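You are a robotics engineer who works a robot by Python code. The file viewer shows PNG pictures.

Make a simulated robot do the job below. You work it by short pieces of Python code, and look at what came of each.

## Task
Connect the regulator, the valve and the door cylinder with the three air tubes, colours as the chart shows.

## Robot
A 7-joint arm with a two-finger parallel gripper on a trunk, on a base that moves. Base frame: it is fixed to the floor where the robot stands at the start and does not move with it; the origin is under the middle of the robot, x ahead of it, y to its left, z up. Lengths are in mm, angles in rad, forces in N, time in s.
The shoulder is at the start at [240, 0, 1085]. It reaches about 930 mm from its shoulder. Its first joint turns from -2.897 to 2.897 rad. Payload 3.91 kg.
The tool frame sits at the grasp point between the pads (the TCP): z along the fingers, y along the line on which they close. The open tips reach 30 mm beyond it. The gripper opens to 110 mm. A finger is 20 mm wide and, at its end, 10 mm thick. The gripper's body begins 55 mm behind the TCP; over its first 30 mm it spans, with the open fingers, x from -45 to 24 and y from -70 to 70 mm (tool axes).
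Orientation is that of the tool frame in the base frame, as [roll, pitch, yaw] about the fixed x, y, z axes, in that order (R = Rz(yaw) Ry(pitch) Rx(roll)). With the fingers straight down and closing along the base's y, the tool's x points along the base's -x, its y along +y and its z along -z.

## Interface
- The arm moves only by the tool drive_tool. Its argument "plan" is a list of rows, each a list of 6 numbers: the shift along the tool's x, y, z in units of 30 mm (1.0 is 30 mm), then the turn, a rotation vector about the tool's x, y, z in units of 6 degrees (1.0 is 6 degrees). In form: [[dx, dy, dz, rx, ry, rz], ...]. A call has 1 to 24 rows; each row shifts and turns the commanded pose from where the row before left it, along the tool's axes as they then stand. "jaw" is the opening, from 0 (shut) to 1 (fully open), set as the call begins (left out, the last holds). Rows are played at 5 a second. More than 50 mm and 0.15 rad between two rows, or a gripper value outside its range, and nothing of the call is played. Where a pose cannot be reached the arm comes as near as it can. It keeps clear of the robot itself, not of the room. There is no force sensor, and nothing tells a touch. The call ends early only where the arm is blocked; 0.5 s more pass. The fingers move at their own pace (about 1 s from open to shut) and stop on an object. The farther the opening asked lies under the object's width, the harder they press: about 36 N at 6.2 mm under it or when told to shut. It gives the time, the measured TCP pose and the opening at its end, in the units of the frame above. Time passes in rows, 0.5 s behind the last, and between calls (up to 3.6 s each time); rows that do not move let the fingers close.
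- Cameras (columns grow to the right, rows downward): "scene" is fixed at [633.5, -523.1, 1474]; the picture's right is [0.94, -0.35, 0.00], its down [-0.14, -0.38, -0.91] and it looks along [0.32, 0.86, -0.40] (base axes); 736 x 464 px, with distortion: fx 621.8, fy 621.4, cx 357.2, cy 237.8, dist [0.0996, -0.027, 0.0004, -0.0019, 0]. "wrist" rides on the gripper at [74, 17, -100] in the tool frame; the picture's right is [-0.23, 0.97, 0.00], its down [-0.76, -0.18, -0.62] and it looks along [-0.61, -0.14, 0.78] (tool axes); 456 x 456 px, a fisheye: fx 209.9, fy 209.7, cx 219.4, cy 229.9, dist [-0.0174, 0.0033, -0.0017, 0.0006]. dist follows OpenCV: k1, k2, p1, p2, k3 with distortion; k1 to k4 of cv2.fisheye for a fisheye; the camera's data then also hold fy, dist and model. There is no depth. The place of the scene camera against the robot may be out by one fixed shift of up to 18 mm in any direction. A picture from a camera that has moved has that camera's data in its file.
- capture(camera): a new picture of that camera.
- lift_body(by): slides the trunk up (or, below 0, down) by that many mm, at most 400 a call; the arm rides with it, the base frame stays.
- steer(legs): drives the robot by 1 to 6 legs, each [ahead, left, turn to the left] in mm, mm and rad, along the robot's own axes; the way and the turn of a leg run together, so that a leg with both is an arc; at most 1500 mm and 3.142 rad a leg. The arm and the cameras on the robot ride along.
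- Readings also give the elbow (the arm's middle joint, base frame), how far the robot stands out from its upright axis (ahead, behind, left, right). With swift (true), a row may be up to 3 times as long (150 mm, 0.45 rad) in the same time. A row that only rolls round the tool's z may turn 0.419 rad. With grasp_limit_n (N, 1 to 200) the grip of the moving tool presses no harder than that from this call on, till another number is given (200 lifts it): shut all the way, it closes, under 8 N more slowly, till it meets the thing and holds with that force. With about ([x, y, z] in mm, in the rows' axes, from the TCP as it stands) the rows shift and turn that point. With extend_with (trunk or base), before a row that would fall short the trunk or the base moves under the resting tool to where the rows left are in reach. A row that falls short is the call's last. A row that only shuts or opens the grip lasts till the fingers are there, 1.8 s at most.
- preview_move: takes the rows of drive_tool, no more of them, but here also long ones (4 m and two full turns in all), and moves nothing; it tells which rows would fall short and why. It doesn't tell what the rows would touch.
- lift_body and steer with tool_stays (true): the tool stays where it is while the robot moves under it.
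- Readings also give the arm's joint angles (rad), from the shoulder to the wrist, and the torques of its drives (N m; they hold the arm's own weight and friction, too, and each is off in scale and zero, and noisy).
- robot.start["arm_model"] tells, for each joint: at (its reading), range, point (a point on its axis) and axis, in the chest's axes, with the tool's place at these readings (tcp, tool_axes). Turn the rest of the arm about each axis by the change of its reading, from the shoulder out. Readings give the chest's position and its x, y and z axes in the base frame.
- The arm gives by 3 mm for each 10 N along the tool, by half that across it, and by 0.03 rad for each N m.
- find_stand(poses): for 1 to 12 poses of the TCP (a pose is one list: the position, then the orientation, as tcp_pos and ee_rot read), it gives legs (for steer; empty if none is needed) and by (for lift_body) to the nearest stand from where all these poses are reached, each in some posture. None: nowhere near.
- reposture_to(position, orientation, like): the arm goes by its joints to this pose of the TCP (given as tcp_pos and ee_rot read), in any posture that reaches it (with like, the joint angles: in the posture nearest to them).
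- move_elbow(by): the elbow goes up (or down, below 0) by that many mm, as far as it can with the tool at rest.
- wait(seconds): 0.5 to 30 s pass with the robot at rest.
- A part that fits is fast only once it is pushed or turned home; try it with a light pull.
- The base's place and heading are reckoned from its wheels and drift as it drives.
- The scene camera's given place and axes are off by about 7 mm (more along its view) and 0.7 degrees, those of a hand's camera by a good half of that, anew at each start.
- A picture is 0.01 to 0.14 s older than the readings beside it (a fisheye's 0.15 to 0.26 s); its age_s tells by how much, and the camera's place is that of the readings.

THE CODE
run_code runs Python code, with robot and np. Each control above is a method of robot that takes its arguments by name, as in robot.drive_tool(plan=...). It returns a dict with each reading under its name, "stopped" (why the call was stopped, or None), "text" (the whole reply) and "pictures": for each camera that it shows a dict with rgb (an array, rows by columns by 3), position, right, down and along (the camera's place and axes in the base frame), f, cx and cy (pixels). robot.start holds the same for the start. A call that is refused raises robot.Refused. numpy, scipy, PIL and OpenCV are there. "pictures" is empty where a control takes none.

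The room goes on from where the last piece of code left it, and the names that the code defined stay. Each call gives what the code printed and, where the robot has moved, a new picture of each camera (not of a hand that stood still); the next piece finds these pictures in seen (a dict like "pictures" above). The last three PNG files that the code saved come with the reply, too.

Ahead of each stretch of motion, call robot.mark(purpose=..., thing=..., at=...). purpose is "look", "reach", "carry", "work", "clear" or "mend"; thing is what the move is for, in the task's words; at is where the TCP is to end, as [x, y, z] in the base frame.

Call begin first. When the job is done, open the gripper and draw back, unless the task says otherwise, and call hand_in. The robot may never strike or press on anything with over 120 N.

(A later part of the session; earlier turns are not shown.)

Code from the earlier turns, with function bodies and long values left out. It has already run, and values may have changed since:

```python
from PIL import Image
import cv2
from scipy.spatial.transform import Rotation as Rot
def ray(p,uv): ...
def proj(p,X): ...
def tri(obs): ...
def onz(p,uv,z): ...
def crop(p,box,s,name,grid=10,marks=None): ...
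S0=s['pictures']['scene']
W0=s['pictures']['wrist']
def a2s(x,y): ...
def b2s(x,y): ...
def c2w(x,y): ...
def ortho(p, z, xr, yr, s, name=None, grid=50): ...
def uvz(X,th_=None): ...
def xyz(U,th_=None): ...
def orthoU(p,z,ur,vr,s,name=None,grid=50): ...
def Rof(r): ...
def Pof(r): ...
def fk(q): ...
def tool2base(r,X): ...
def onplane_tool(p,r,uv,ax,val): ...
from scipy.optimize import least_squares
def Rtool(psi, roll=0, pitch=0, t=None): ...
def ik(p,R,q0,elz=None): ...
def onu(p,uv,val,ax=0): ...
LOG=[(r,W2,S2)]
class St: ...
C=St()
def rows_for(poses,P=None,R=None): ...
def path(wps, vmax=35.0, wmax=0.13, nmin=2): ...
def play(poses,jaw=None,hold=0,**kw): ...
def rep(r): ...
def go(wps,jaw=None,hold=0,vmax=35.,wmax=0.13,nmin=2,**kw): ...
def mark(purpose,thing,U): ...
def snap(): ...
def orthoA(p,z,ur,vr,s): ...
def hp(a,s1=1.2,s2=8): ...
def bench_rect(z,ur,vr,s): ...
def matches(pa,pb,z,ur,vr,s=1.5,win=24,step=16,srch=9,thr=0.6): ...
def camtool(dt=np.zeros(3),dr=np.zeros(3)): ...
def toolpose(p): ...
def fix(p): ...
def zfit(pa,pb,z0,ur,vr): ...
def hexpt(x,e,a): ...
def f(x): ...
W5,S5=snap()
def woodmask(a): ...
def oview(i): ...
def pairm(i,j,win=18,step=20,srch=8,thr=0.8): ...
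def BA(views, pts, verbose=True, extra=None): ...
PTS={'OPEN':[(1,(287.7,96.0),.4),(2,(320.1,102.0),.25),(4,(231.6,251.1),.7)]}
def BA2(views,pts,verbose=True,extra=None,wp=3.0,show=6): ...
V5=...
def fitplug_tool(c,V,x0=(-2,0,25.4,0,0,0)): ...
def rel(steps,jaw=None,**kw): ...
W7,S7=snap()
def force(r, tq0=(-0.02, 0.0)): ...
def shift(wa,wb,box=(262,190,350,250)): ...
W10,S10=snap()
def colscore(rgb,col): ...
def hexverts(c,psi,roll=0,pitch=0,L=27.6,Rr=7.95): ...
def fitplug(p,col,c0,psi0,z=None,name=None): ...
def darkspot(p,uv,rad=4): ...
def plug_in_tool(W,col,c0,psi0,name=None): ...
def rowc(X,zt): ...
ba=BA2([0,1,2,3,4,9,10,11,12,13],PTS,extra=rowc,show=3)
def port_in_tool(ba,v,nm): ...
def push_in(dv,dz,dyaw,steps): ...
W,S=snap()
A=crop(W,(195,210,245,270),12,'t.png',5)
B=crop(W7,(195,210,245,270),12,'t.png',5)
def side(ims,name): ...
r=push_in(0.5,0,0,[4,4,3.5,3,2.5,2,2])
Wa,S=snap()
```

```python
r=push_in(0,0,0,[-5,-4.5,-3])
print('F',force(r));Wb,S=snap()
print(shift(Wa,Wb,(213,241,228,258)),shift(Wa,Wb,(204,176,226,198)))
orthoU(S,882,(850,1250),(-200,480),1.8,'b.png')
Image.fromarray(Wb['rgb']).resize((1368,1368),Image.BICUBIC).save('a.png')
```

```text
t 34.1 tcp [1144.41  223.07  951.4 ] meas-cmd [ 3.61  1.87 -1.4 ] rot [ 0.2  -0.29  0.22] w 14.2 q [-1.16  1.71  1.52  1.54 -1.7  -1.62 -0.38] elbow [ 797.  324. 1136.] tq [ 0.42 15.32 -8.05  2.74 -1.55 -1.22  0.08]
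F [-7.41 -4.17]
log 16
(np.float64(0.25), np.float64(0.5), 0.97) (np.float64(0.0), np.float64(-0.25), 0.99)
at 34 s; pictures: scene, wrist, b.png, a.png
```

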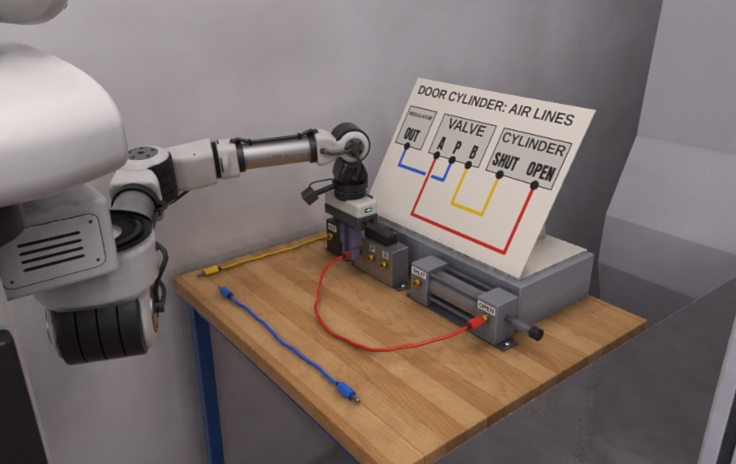

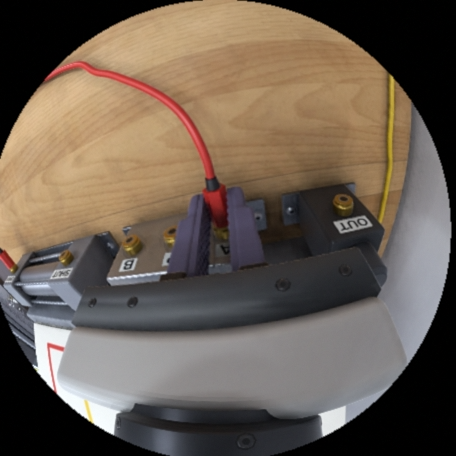

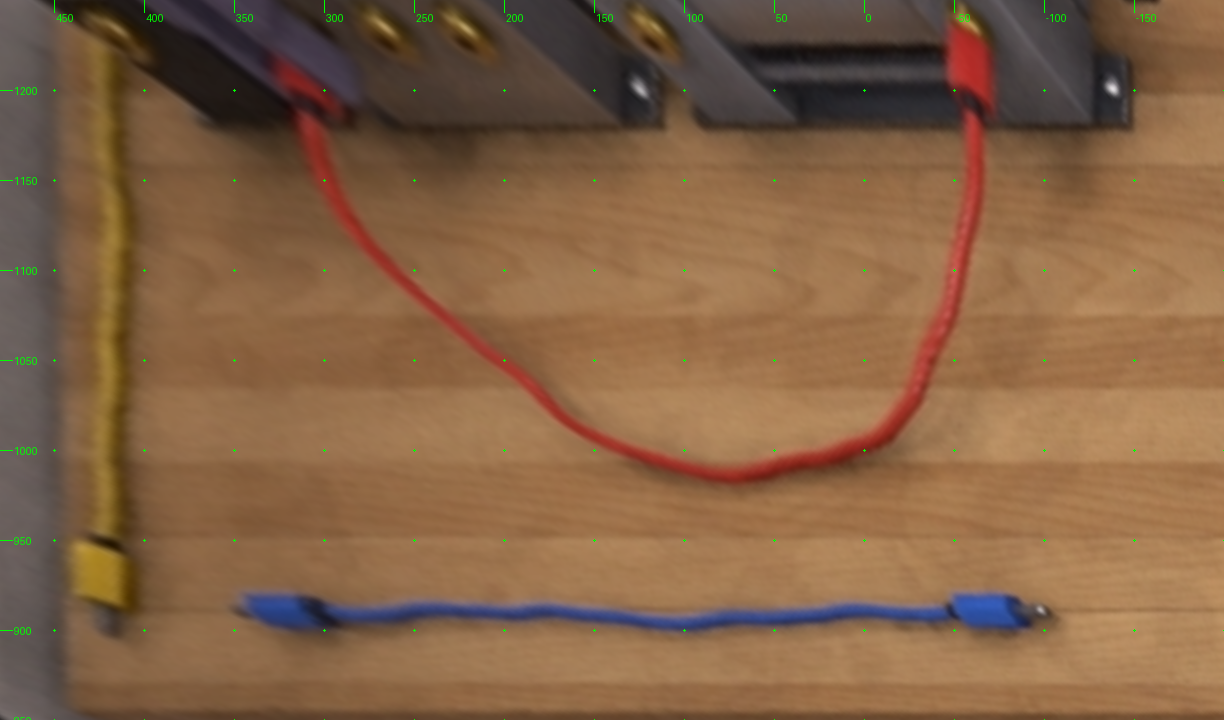

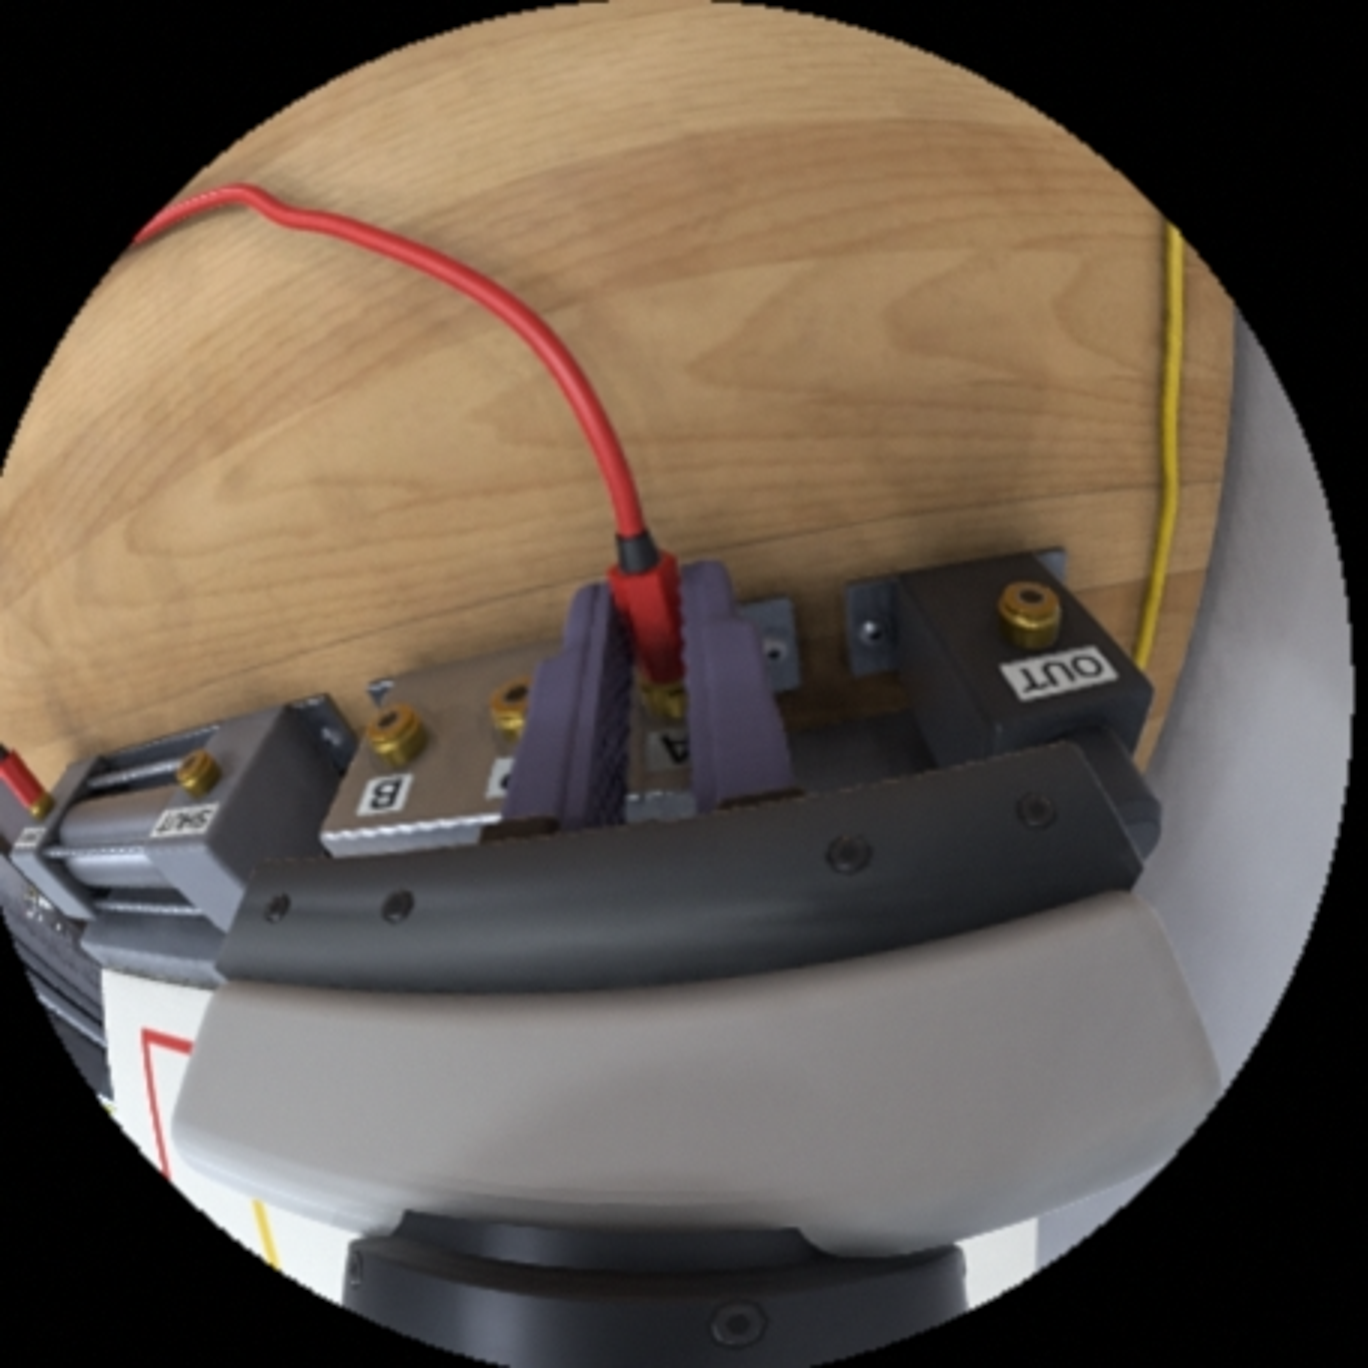

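```python
def wallrect(p,v,ur=(800,1300),zr=(820,1150),s=1.5):
    us=np.arange(ur[0],ur[1],1/s);zs=np.arange(zr[1],zr[0],-1/s);Z,U=np.meshgrid(zs,us,indexing='ij')
    uv=proj(p,xyz(np.stack([U.ravel(),np.full(U.size,v),Z.ravel()],1))).reshape(U.shape+(2,)).astype(np.float32)
    return cv2.remap(p['rgb'],uv[...,0],uv[...,1],cv2.INTER_CUBIC)
def enh(a):
    g=a.astype(np.float32).mean(2);g=cv2.GaussianBlur(g,(0,0),1.5)-cv2.GaussianBlur(g,(0,0),14)
    return np.clip(128+g*22,0,255).astype(np.uint8)
ims=[enh(wallrect(fix(LOG[k][1]),460)) for k in (10,12,13)]+[enh(wallrect(S0,460))]
Image.fromarray(np.vstack([np.hstack(ims[:2]),np.hstack(ims[2:])])).save('a.png')
F10=ba['cam'][10]
orthoU(F10,879.5,(840,1400),(330,520),2.5,'b.png',25)
print(onu(fix(W0) ,(346,103),0,2))
for uv in [(313,22),(330,58),(348,98)]: print('skirting foot',uvz(onz(W0,uv,0)))
for uv in [(327,28),(343,62),(358,101)]: print('skirting top',[uvz(onz(W0,uv,z)).round() for z in (80,100,120)])
```

```text
[881.39 425.11   0.  ]
skirting foot [324.6  443.53   0.  ]
skirting foot [574.86 430.59   0.  ]
skirting foot [854.63 445.64   0.  ]
skirting top [array([391., 464.,  80.]), array([393., 451., 100.]), array([395., 439., 120.])]
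skirting top [array([614., 461.,  80.]), array([612., 448., 100.]), array([610., 435., 120.])]
skirting top [array([870., 466.,  80.]), array([864., 454., 100.]), array([858., 441., 120.])]
at 34 s; pictures: a.png, b.png
```

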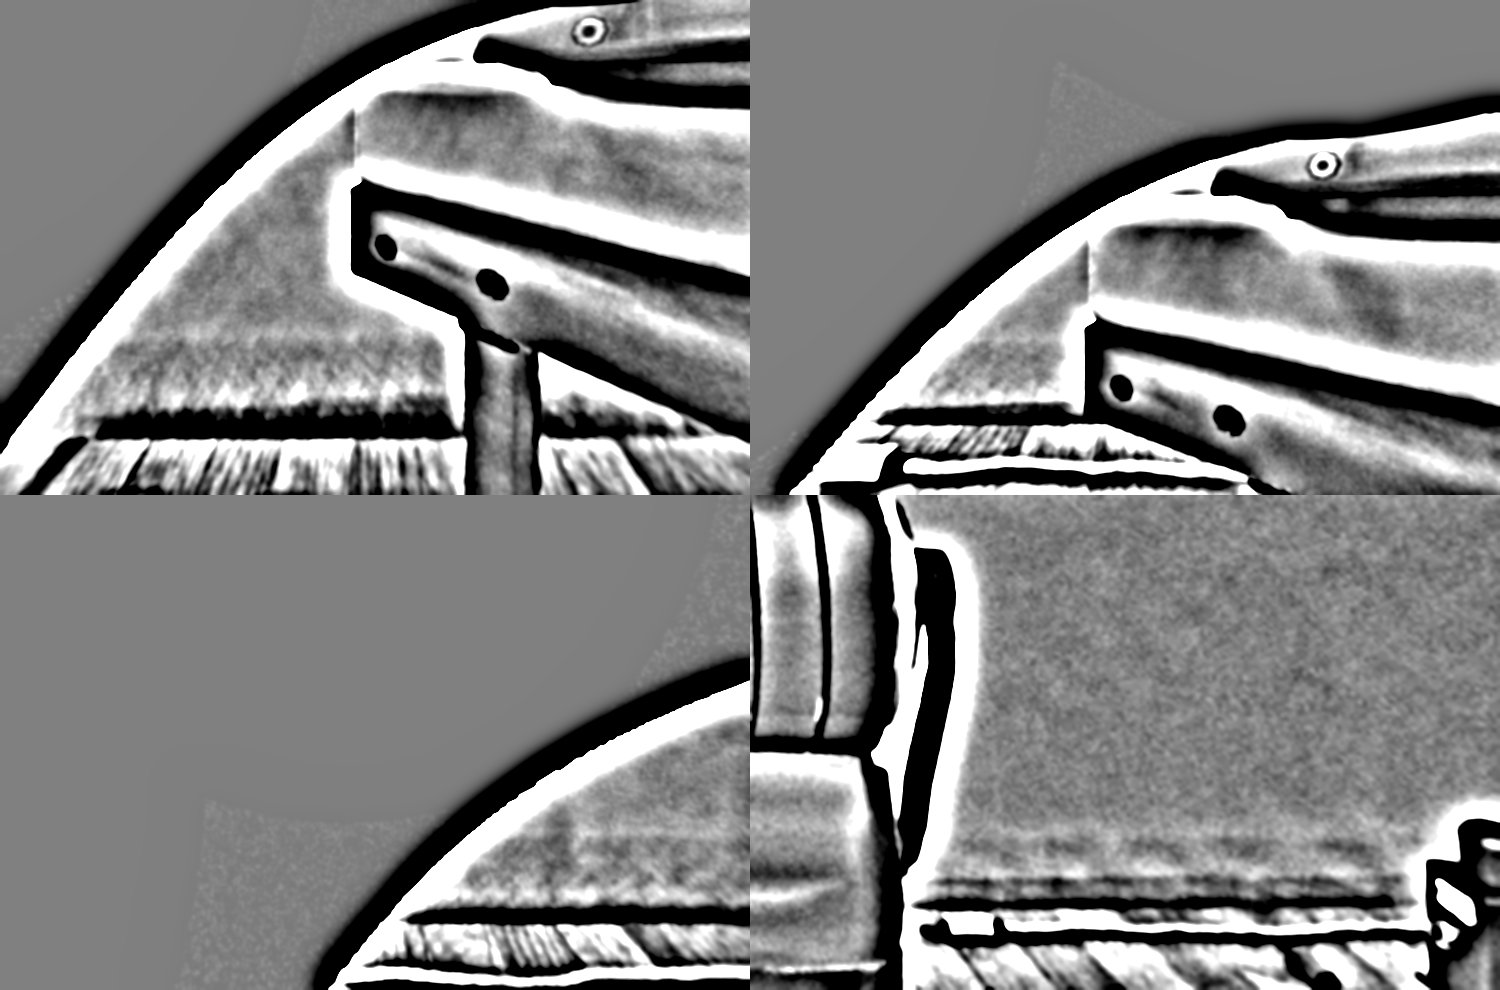

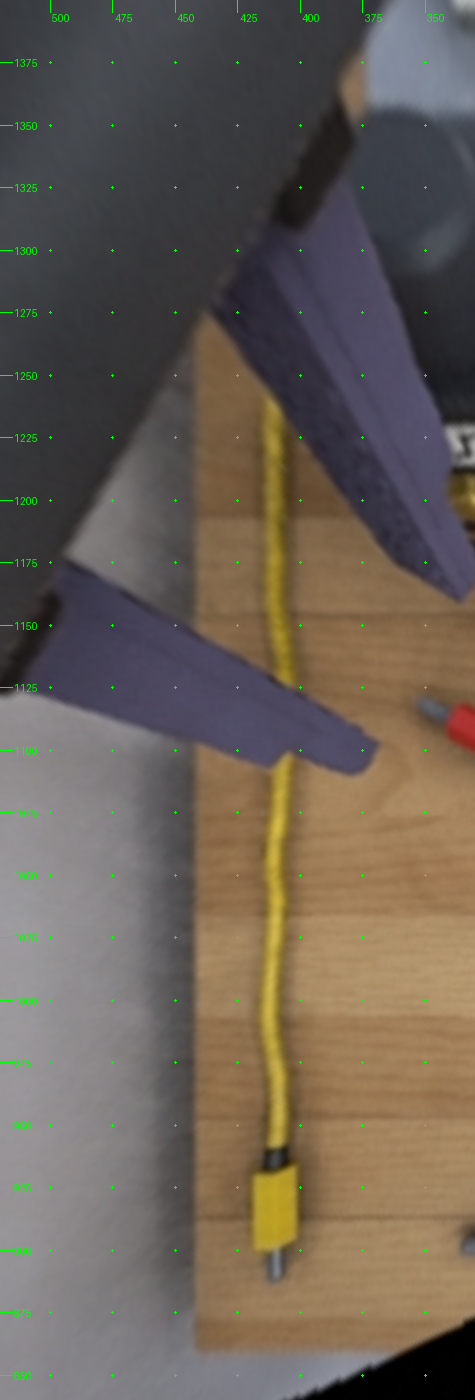

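```python
def handpts(w):
    p=[[x,y,z] for x in(-24,24) for y in(-55,55) for z in(-55,-110)]+[[x,s_*(w/2+16),-55] for x in(-12,12) for s_ in(-1,1)]+[[x,s_*(w/2+10),30] for x in(-10,10) for s_ in(-1,1)]
    p+=[[-45,y,z] for y in(-22,22) for z in(-55,-100)]+[[x,y,z] for x in(60,110) for y in(-5,42) for z in(-85,-135)]
    return np.array(p,float)
def clearance(poses,w):
    return np.array([460-uvz(P+handpts(w)@R.T)[:,1].max() for P,R in poses]).round()
import copy
save=(C.P.copy(),C.R.copy())
P1=C.P+xyz([3,0,0]);rel1=[(P1,C.R),(P1,C.R),(P1,C.R),(P1+xyz([0,0,10]),C.R),(P1+xyz([-4,1,33]),C.R)]
C.P,C.R=rel1[-1]
pA=path([(np.array([1115,232,1005.]),Rtool(-14)),(np.array([1030,270,1010.]),Rtool(-80)),(np.array([955,330,1003.]),Rtool(-135)),(np.array([924,378,975.]),Rtool(-161))],vmax=42,wmax=0.142)
C.P,C.R=pA[-1]
pB=path([(np.array([923,385,911.]),Rtool(-161))])
C.P,C.R=pB[-1]
wpsY=[(np.array([905,380,950.]),Rtool(-160)),(np.array([838,340,1015.]),Rtool(-150)),(np.array([852,235,1035.]),Rtool(-120)),(np.array([925,115,1030.]),Rtool(-78)),(np.array([1020,56,1000.]),Rtool(-30)),(np.array([1114,49,952.]),Rtool(0))]
pC=path(wpsY,vmax=38,wmax=0.14)
C.P,C.R=save
print(len(pA),len(pB),len(pC));print(clearance(pA,86),clearance(pB,86),clearance(pC,15))
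allp=[rel1[-1]]+pA[2::3]+[pA[-1],pB[-1]]+pC[1::3]+[pC[-1]]
print(len(allp));print(robot.preview_move(plan=rows_for(allp))['text'])
q=np.array(C.r['joint angles']);chs=np.array(C.r['chest position']);Cx=np.array(C.r['chest axes']).T
for P,R in allp:
    q,e=ik(Cx.T@(P-chs),Cx.T@R,q,50+(P[2]-950)*.4);print(uvz(P).round(),q,round(e,1),uvz(chs+Cx@fk(q)[2][3]).round())
```

```text
21 2 24
[175. 165. 146. 130. 116. 104.  94.  86.  80.  76.  73.  70.  63.  57.  53.  50.  49.  48.  45.  30.  22.] [19. 15.] [ 17.  23.  34.  52.  68.  84. 104. 123. 142. 163. 186. 208. 222. 233. 245. 257. 271. 286. 302. 318. 333. 348. 355. 356.]
19
every row is in reach
[1140.  222.  986.] [-1.17  1.74  1.47  1.54 -1.74 -1.67 -0.38] 0.0 [ 795.  324. 1149.]
[1105.  236. 1006.] [-1.27  1.76  1.43  1.63 -1.77 -1.7  -0.03] 0.0 [ 763.  338. 1157.]
[1074.  249. 1009.] [-1.36  1.76  1.4   1.71 -1.78 -1.71  0.39] 0.0 [ 731.  350. 1158.]
[1045.  263. 1010.] [-1.45  1.76  1.39  1.78 -1.8  -1.71  0.83] 0.0 [ 700.  358. 1158.]
[1013.  280. 1010.] [-1.55  1.76  1.37  1.85 -1.81 -1.7   1.29] 0.0 [ 665.  364. 1158.]
[ 979.  306. 1007.] [-1.66  1.75  1.37  1.89 -1.81 -1.7   1.77] 0.0 [ 627.  367. 1157.]
[ 947.  339. 1000.] [-1.76  1.75  1.38  1.9  -1.8  -1.69  2.29] 0.0 [ 590.  366. 1154.]
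[924. 378. 975.] [-1.84  1.72  1.44  1.88 -1.76 -1.65  2.75] 0.0 [ 564.  364. 1144.]
[924. 378. 975.] [-1.84  1.72  1.44  1.88 -1.76 -1.65  2.75] 0.0 [ 564.  364. 1144.]
[923. 385. 911.] [-1.84  1.67  1.56  1.89 -1.66 -1.55  2.76] 0.0 [ 562.  367. 1119.]
[898. 377. 960.] [-1.91  1.71  1.45  1.95 -1.74 -1.63  2.72] 0.0 [ 537.  359. 1138.]
[ 835.  325. 1020.] [-2.09  1.76  1.27  2.15 -1.9  -1.71  2.42] 0.0 [ 479.  334. 1163.]
[ 850.  240. 1035.] [-1.99  1.77  1.16  2.3  -1.99 -1.73  1.73] 0.0 [ 512.  346. 1168.]
[ 885.  165. 1033.] [-1.76  1.76  1.14  2.36 -2.02 -1.73  1.03] 0.0 [ 590.  363. 1168.]
[ 932.  110. 1029.] [-1.5   1.76  1.18  2.31 -1.98 -1.72  0.43] 0.0 [ 680.  360. 1166.]
[ 975.   77. 1017.] [-1.33  1.75  1.25  2.22 -1.91 -1.71 -0.06] 0.0 [ 741.  346. 1161.]
[1026.   54.  997.] [-1.17  1.74  1.34  2.09 -1.83 -1.68 -0.47] 0.0 [ 792.  325. 1153.]
[1100.   49.  960.] [-1.02  1.71  1.47  1.87 -1.74 -1.63 -0.79] 0.0 [ 839.  298. 1138.]
[1114.   49.  952.] [-1.    1.7   1.49  1.82 -1.72 -1.62 -0.84] 0.0 [ 847.  292. 1135.]
at 34 s; pictures: scene, wrist
```

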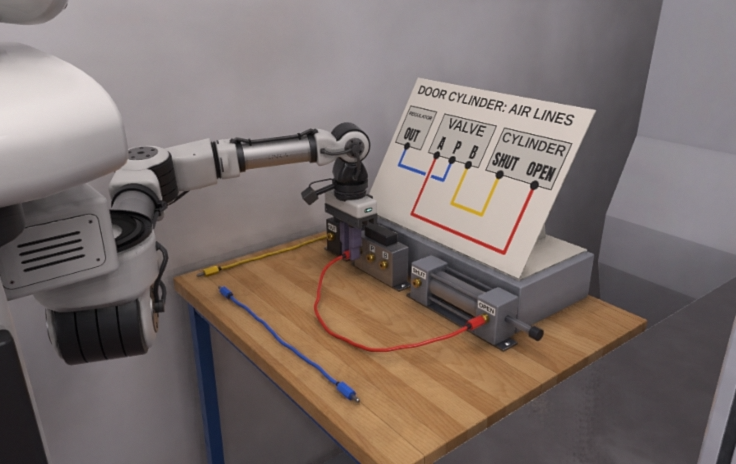

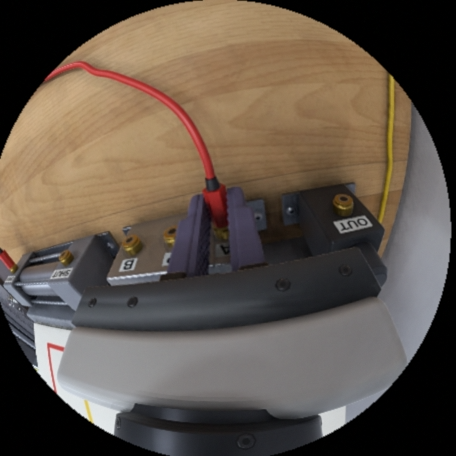

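```python
mark("clear","red air tube at valve port A",[1140,223,986])
play(rel1,jaw=0.3)
mark("reach","yellow air tube, front plug",[923,386,910])
r=go([(np.array([1115,232,1005.]),Rtool(-14)),(np.array([1030,268,1010.]),Rtool(-80)),(np.array([955,325,1000.]),Rtool(-137)),(np.array([924,372,968.]),Rtool(-165))],vmax=42,wmax=0.142,jaw=0.74)
W,S=snap();F=fix(W)
print(uvz(toolpose(W)[0]-C.P))
c,ps=plug_in_tool(W,'yellow',(922,408),180,'a.png')
orthoU(F,882,(820,1100),(250,520),4,'b.png',25)
crop(S,(100,100,330,330),5,'c.png',20)
```

```text
t 35.5 tcp [1141.6   221.12  985.4 ] meas-cmd [ 1.8  -1.08 -0.4 ] rot [-0.32 -0.11 -0.41] w 33.3 q [-1.16  1.74  1.47  1.53 -1.74 -1.67 -0.37] elbow [ 794.  324. 1149.] tq [-0.35 17.54 -8.91 -0.04 -0.11 -0.12 -0.03]
t 40.3 tcp [926.12 372.66 965.8 ] meas-cmd [ 2.12  0.66 -2.2 ] rot [-0.12  0.09 -0.39] w 80.9 q [-1.81  1.6   1.37  1.89 -1.67 -1.76  2.8 ] elbow [ 574.  367. 1102.] tq [-0.12 15.28 -9.38  0.72 -0.01  0.   -0.15]
log 17
[ 2.3   2.02 -1.87]
plug [921.56 406.81 884.9 ] 181.1 -0.34 tcp [926.3  374.02 966.13] in tool [  3.68 -32.94  81.22] tool psi -165.3
at 40 s; pictures: scene, wrist, a.png, b.png, c.png
```

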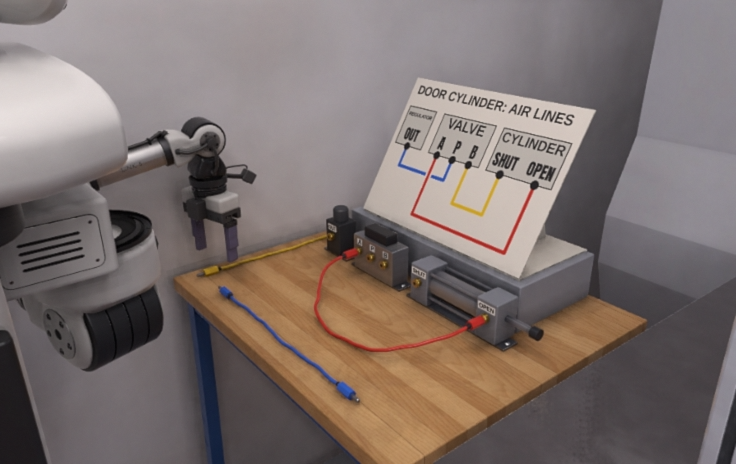

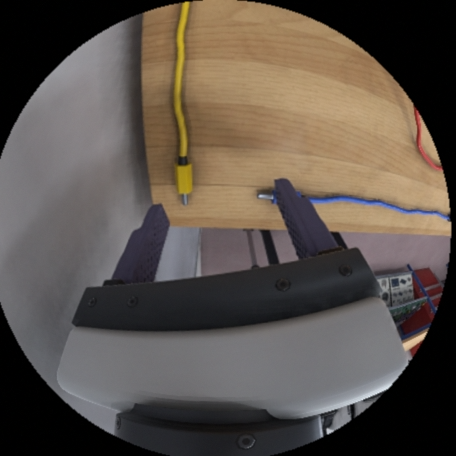

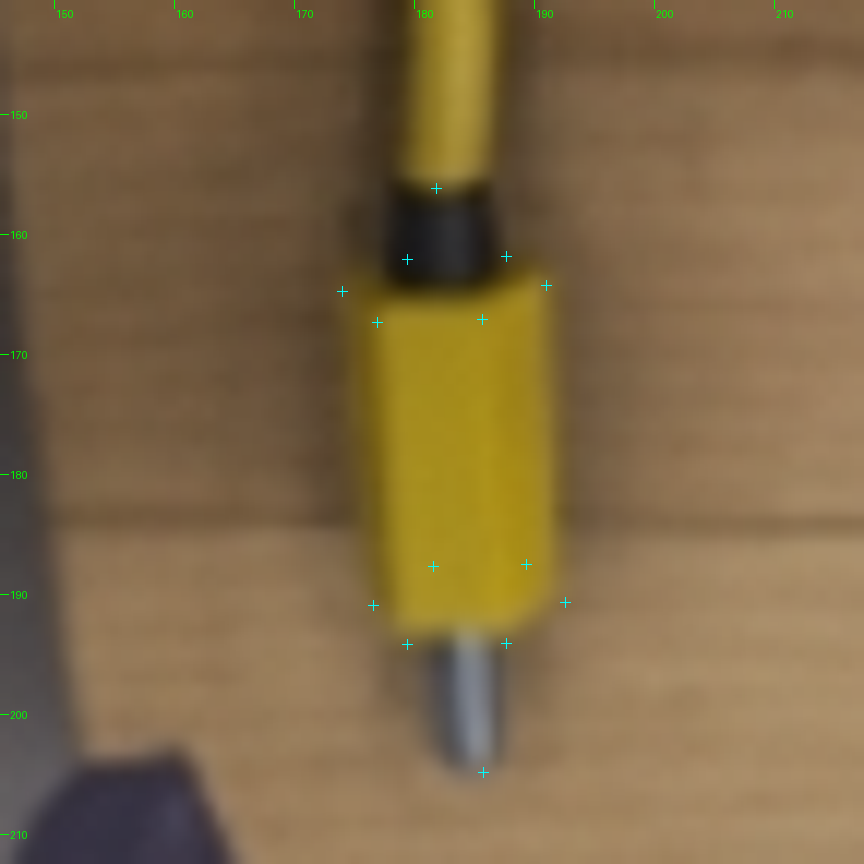

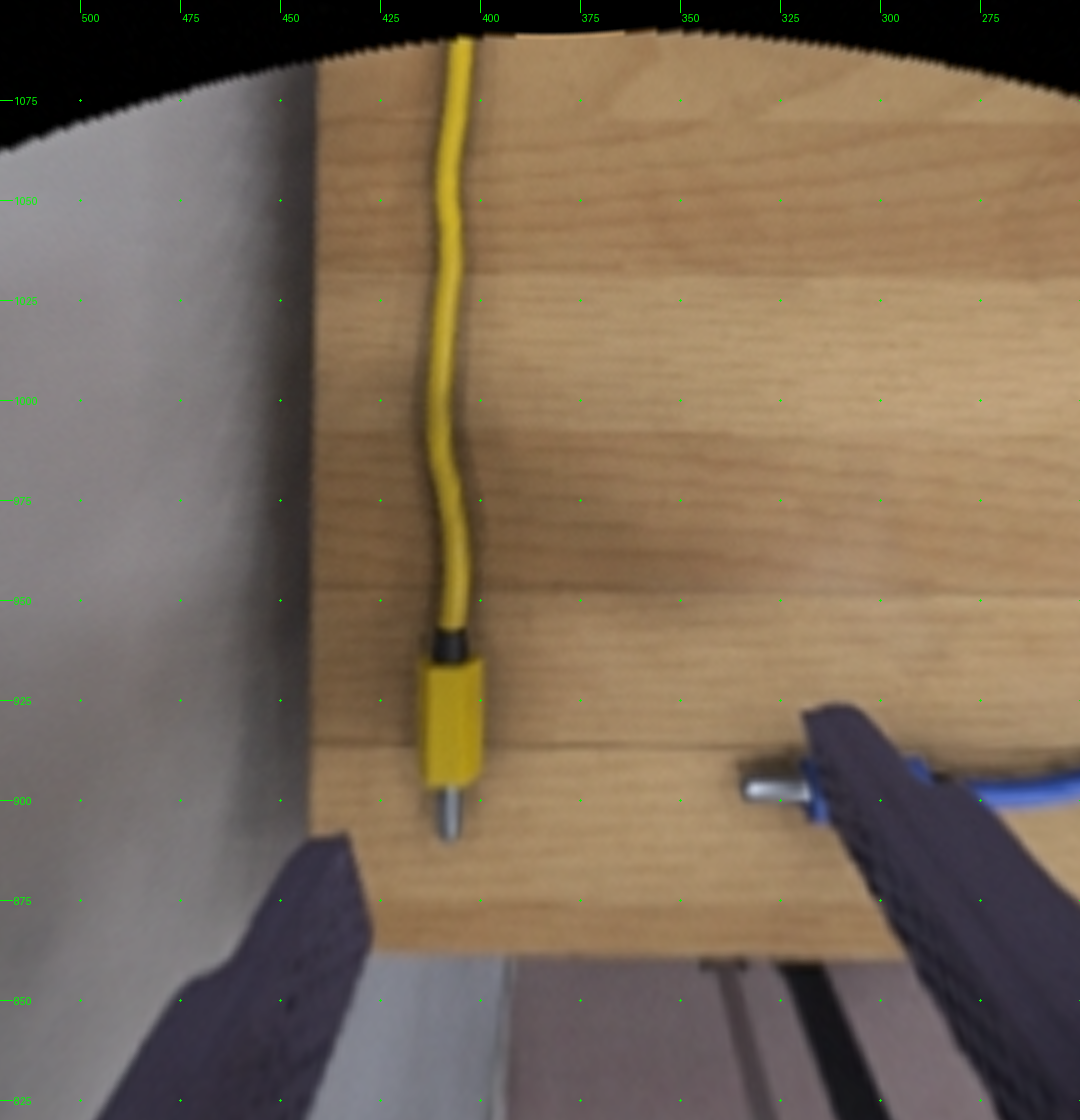

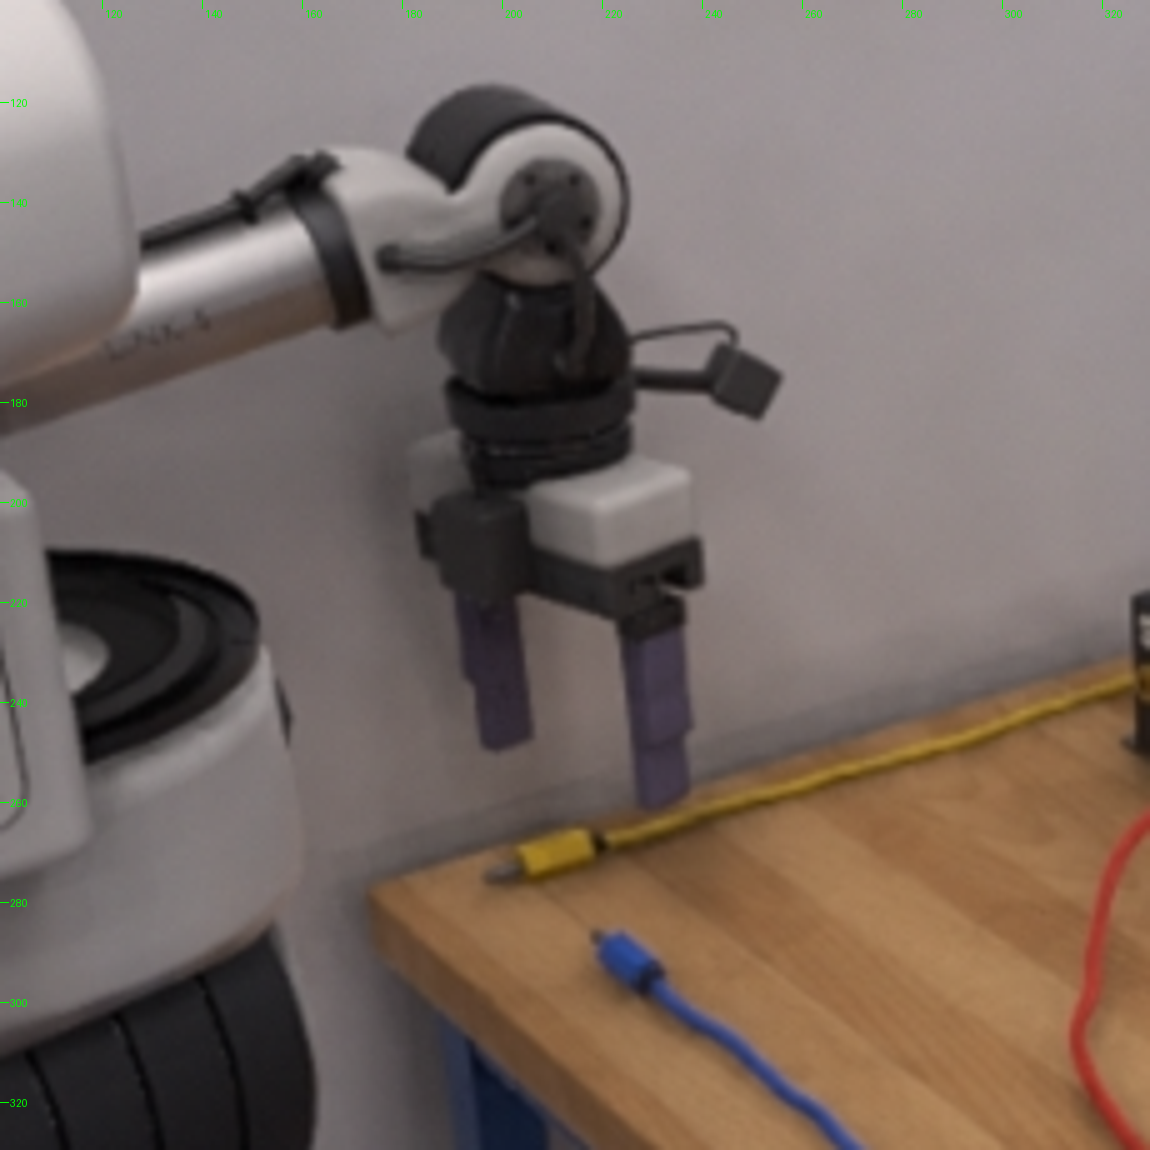

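```python
cur=(uvz(toolpose(W)[0])+uvz(Pof(C.r)))/2
tgt=uvz(C.P)+np.array([925,386,910.6])-cur
r=go([(tgt+[0,-1,28],C.R),(tgt,C.R)],vmax=20)
W,S=snap();F=fix(W);print(force(r))
c,ps=plug_in_tool(W,'yellow',(922,408),180,'a.png')
crop(S,(140,130,300,310),6,'c.png',20)
```

```text
t 41.6 tcp [924.22 385.08 910.1 ] meas-cmd [ 1.43  0.42 -2.54] rot [ 0.03  0.01 -0.1 ] w 80.9 q [-1.83  1.52  1.46  1.89 -1.56 -1.69  2.83] elbow [ 565.  368. 1074.] tq [-0.5  15.37 -9.02  1.48 -0.03  0.12 -0.14]
log 18
[ 0.52 -0.08]
plug [920.59 406.19 884.9 ] 181.7 -0.3 tcp [923.77 385.7  910.8 ] in tool [  2.16 -20.63  25.9 ] tool psi -165.1
at 42 s; pictures: scene, wrist, a.png, c.png
```

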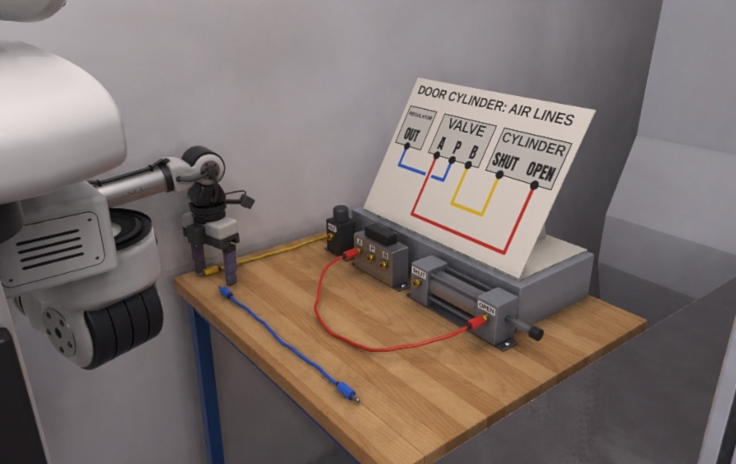

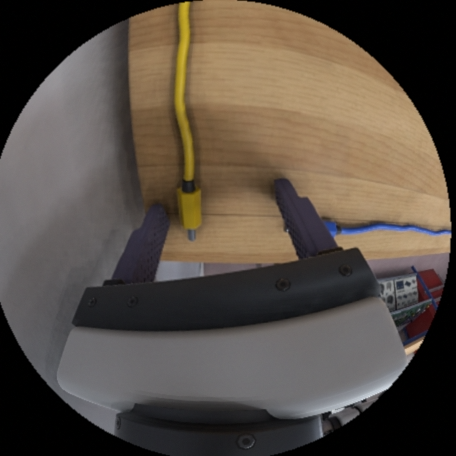

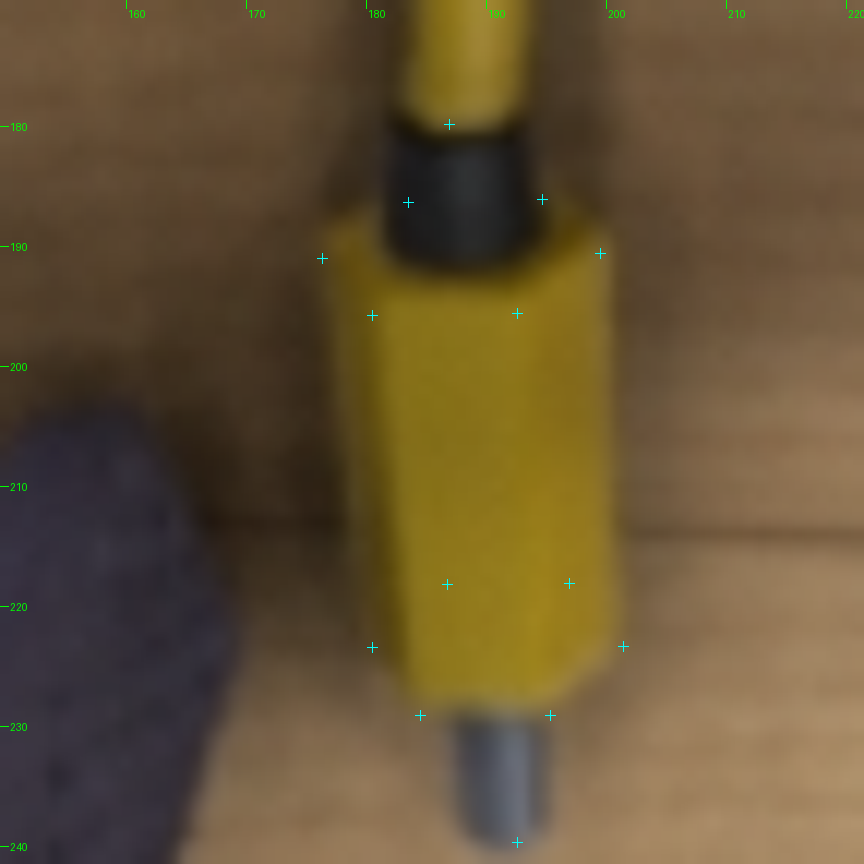

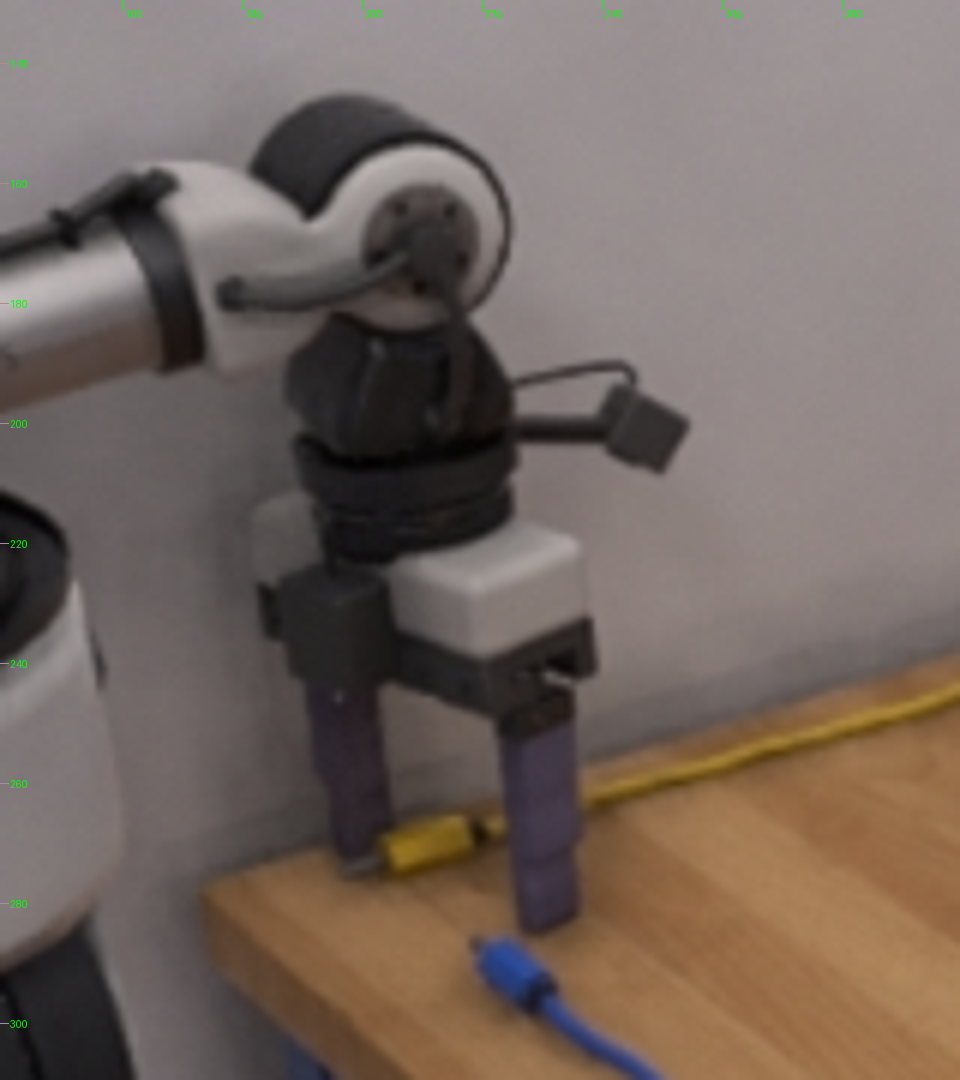

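```python
r=play([(C.P+C.R@np.array([1.5,0,0]),C.R)],jaw=0.0,hold=6)
W,S=snap();F=fix(W)
side([crop(W,(190,165,250,255),11,'t.png',marks=[uv for _,uv in V5]),crop(W5,(190,165,250,255),11,'t.png')],'t.png')
```

```text
t 43.1 tcp [926.9  385.92 911.2 ] meas-cmd [ 2.66  0.87 -1.44] rot [-0.09 -0.02 -0.21] w 14.5 q [-1.82  1.53  1.47  1.87 -1.56 -1.68  2.84] elbow [ 566.  370. 1076.] tq [-0.48 15.38 -8.81  0.81  0.05 -0.19 -0.04]
log 19
at 43 s; pictures: scene, wrist, t.png
```

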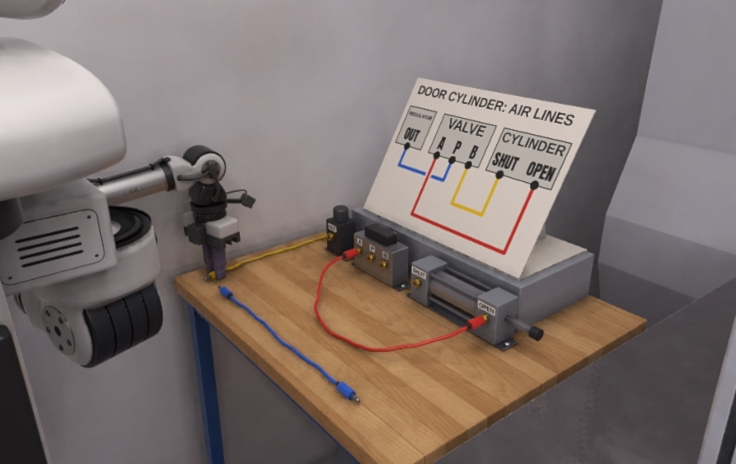

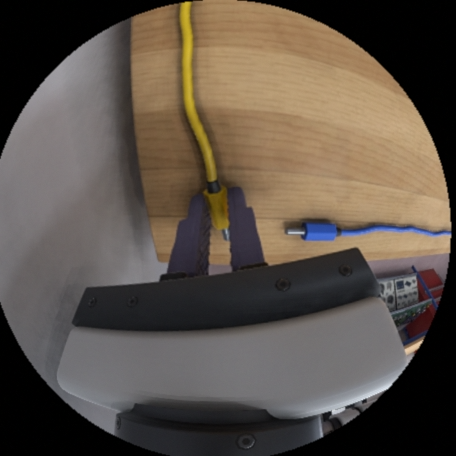

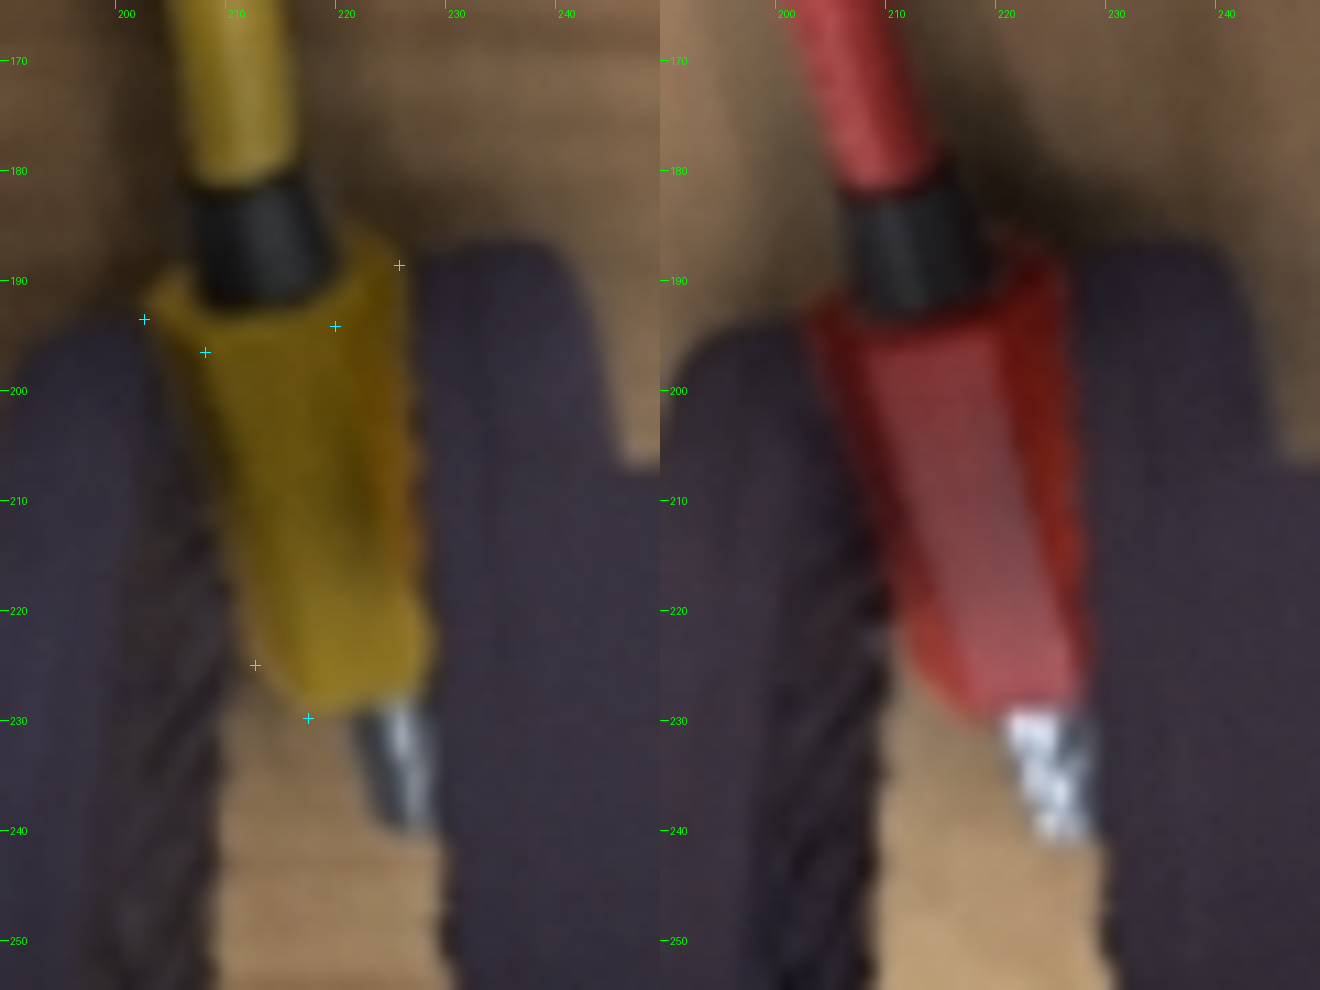

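```python
mark("carry","yellow air tube to cylinder port SHUT",[1145,50,952])
r=go([(np.array([905,379,950.]),Rtool(-164)),(np.array([836,340,1012.]),Rtool(-153)),(np.array([850,235,1030.]),Rtool(-122))],vmax=30,wmax=0.12)
W,S=snap();print(force(r))
crop(S,(150,180,450,400),4,'c.png',20)
```

```text
t 46.2 tcp [ 850.63  234.55 1028.9 ] meas-cmd [ 0.63 -0.45 -1.1 ] rot [-0.08 -0.13 -0.13] w 14.5 q [-1.99  1.79  1.19  2.32 -1.99 -1.69  1.74] elbow [ 511.  342. 1178.] tq [-0.17 11.99 -7.6  -1.06  0.15  0.01 -0.02]
log 20
[0.33 0.67]
at 46 s; pictures: scene, wrist, c.png
```

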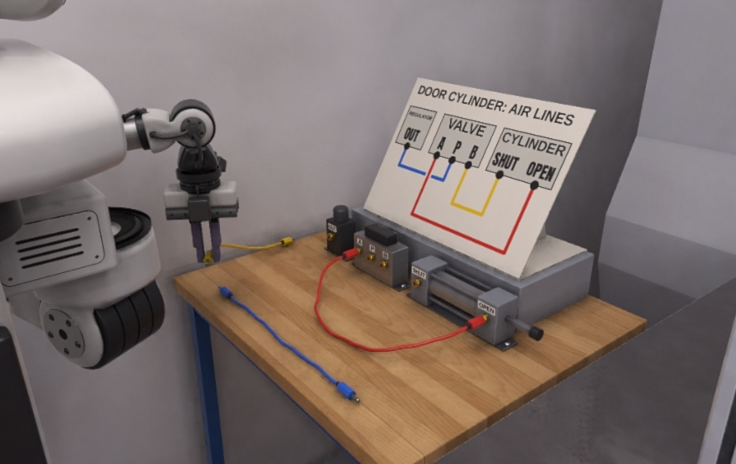

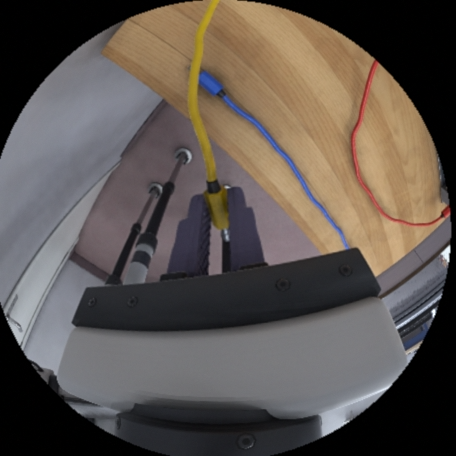

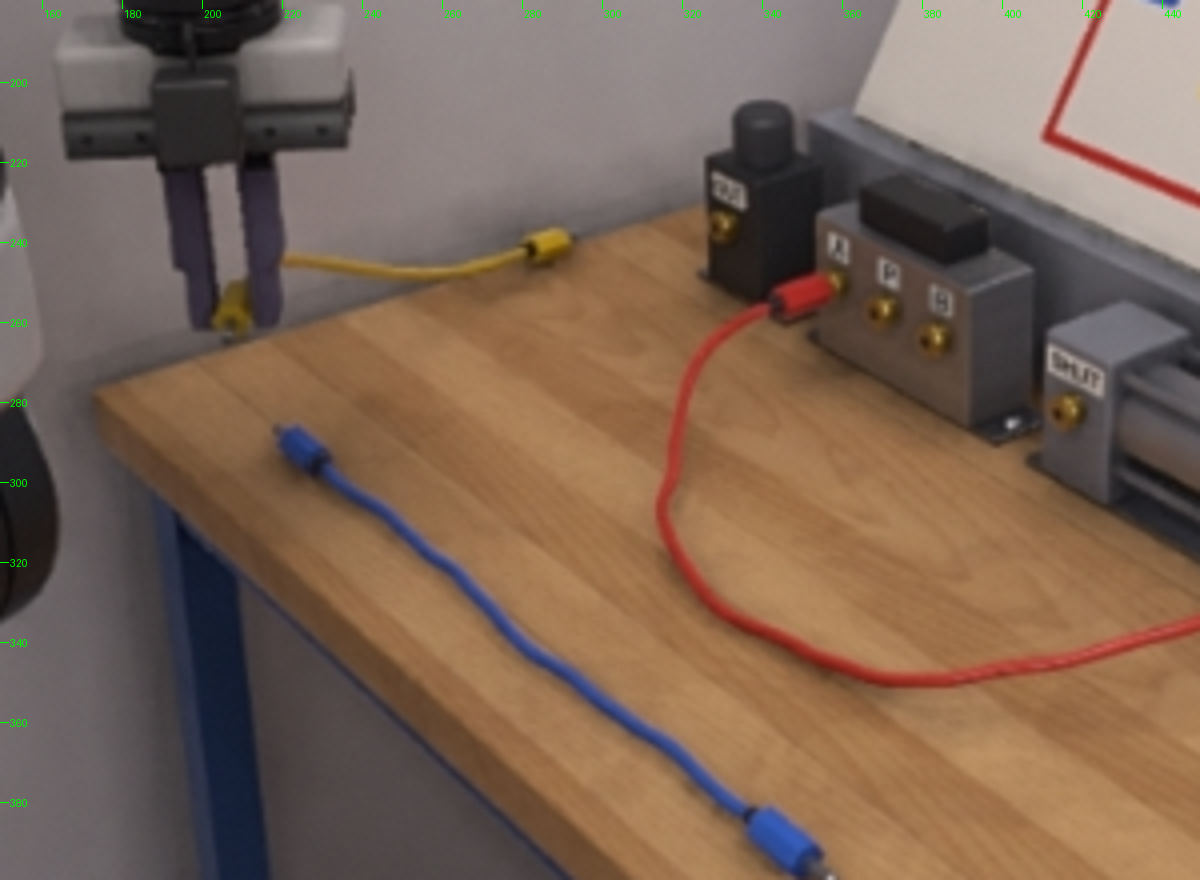

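```python
# scene camera re-fitted to the bench as the hand camera measured it
sobs=[(ba['pts']['OPEN'],(481.1,319.3))]+[(ba['pts'][k],darkspot(S0,uv,2)) for k,uv in [('SHUT',(415.7,282.3)),('B',(382,264.6)),('P',(369.3,257.3)),('A',(357.2,250.3)),('OUT',(329,236.4))]]
sobs+=[([1097.9,-176.6,886],(484.2,373.6)),([921.8,407,886],(211.2,269.8)),([907,-78,886],(345.6,390.2)),([907,305,886],(224.6,291.2))]
def scam(x,p=S0):
    d=dict(p);R=Rot.from_rotvec(x[3:]/1000).as_matrix();d.update(position=p['position']+x[:3],right=R@p['right'],down=R@p['down'],along=R@p['along']);return d
o3=least_squares(lambda x:np.concatenate([(proj(scam(x),xyz(X))-uv)/0.5 for X,uv in sobs]+[x[:3]/12,x[3:]/12]),np.zeros(6));XS=o3.x;print(XS,o3.fun[:20]*.5)
SF=scam(XS,S)
print([uvz(onz(SF,(286.2,240.7),z)) for z in (886,895)])
orthoU(SF,884,(850,1250),(-200,520),1.8,'b.png')
crop(S,(240,215,330,270),14,'c.png')
```

```text
[ 8.37  6.11 -9.09  0.38  1.81  4.51] [-0.48  0.11 -0.02 -0.09  0.23 -0.08  0.08 -0.17  0.21 -0.09  0.34 -0.1  -0.08  0.34 -1.73  0.4   0.09 -0.33  1.4   0.03]
[array([1123.51,  436.98,  886.  ]), array([1113.18,  419.54,  895.  ])]
at 46 s; pictures: b.png, c.png
```

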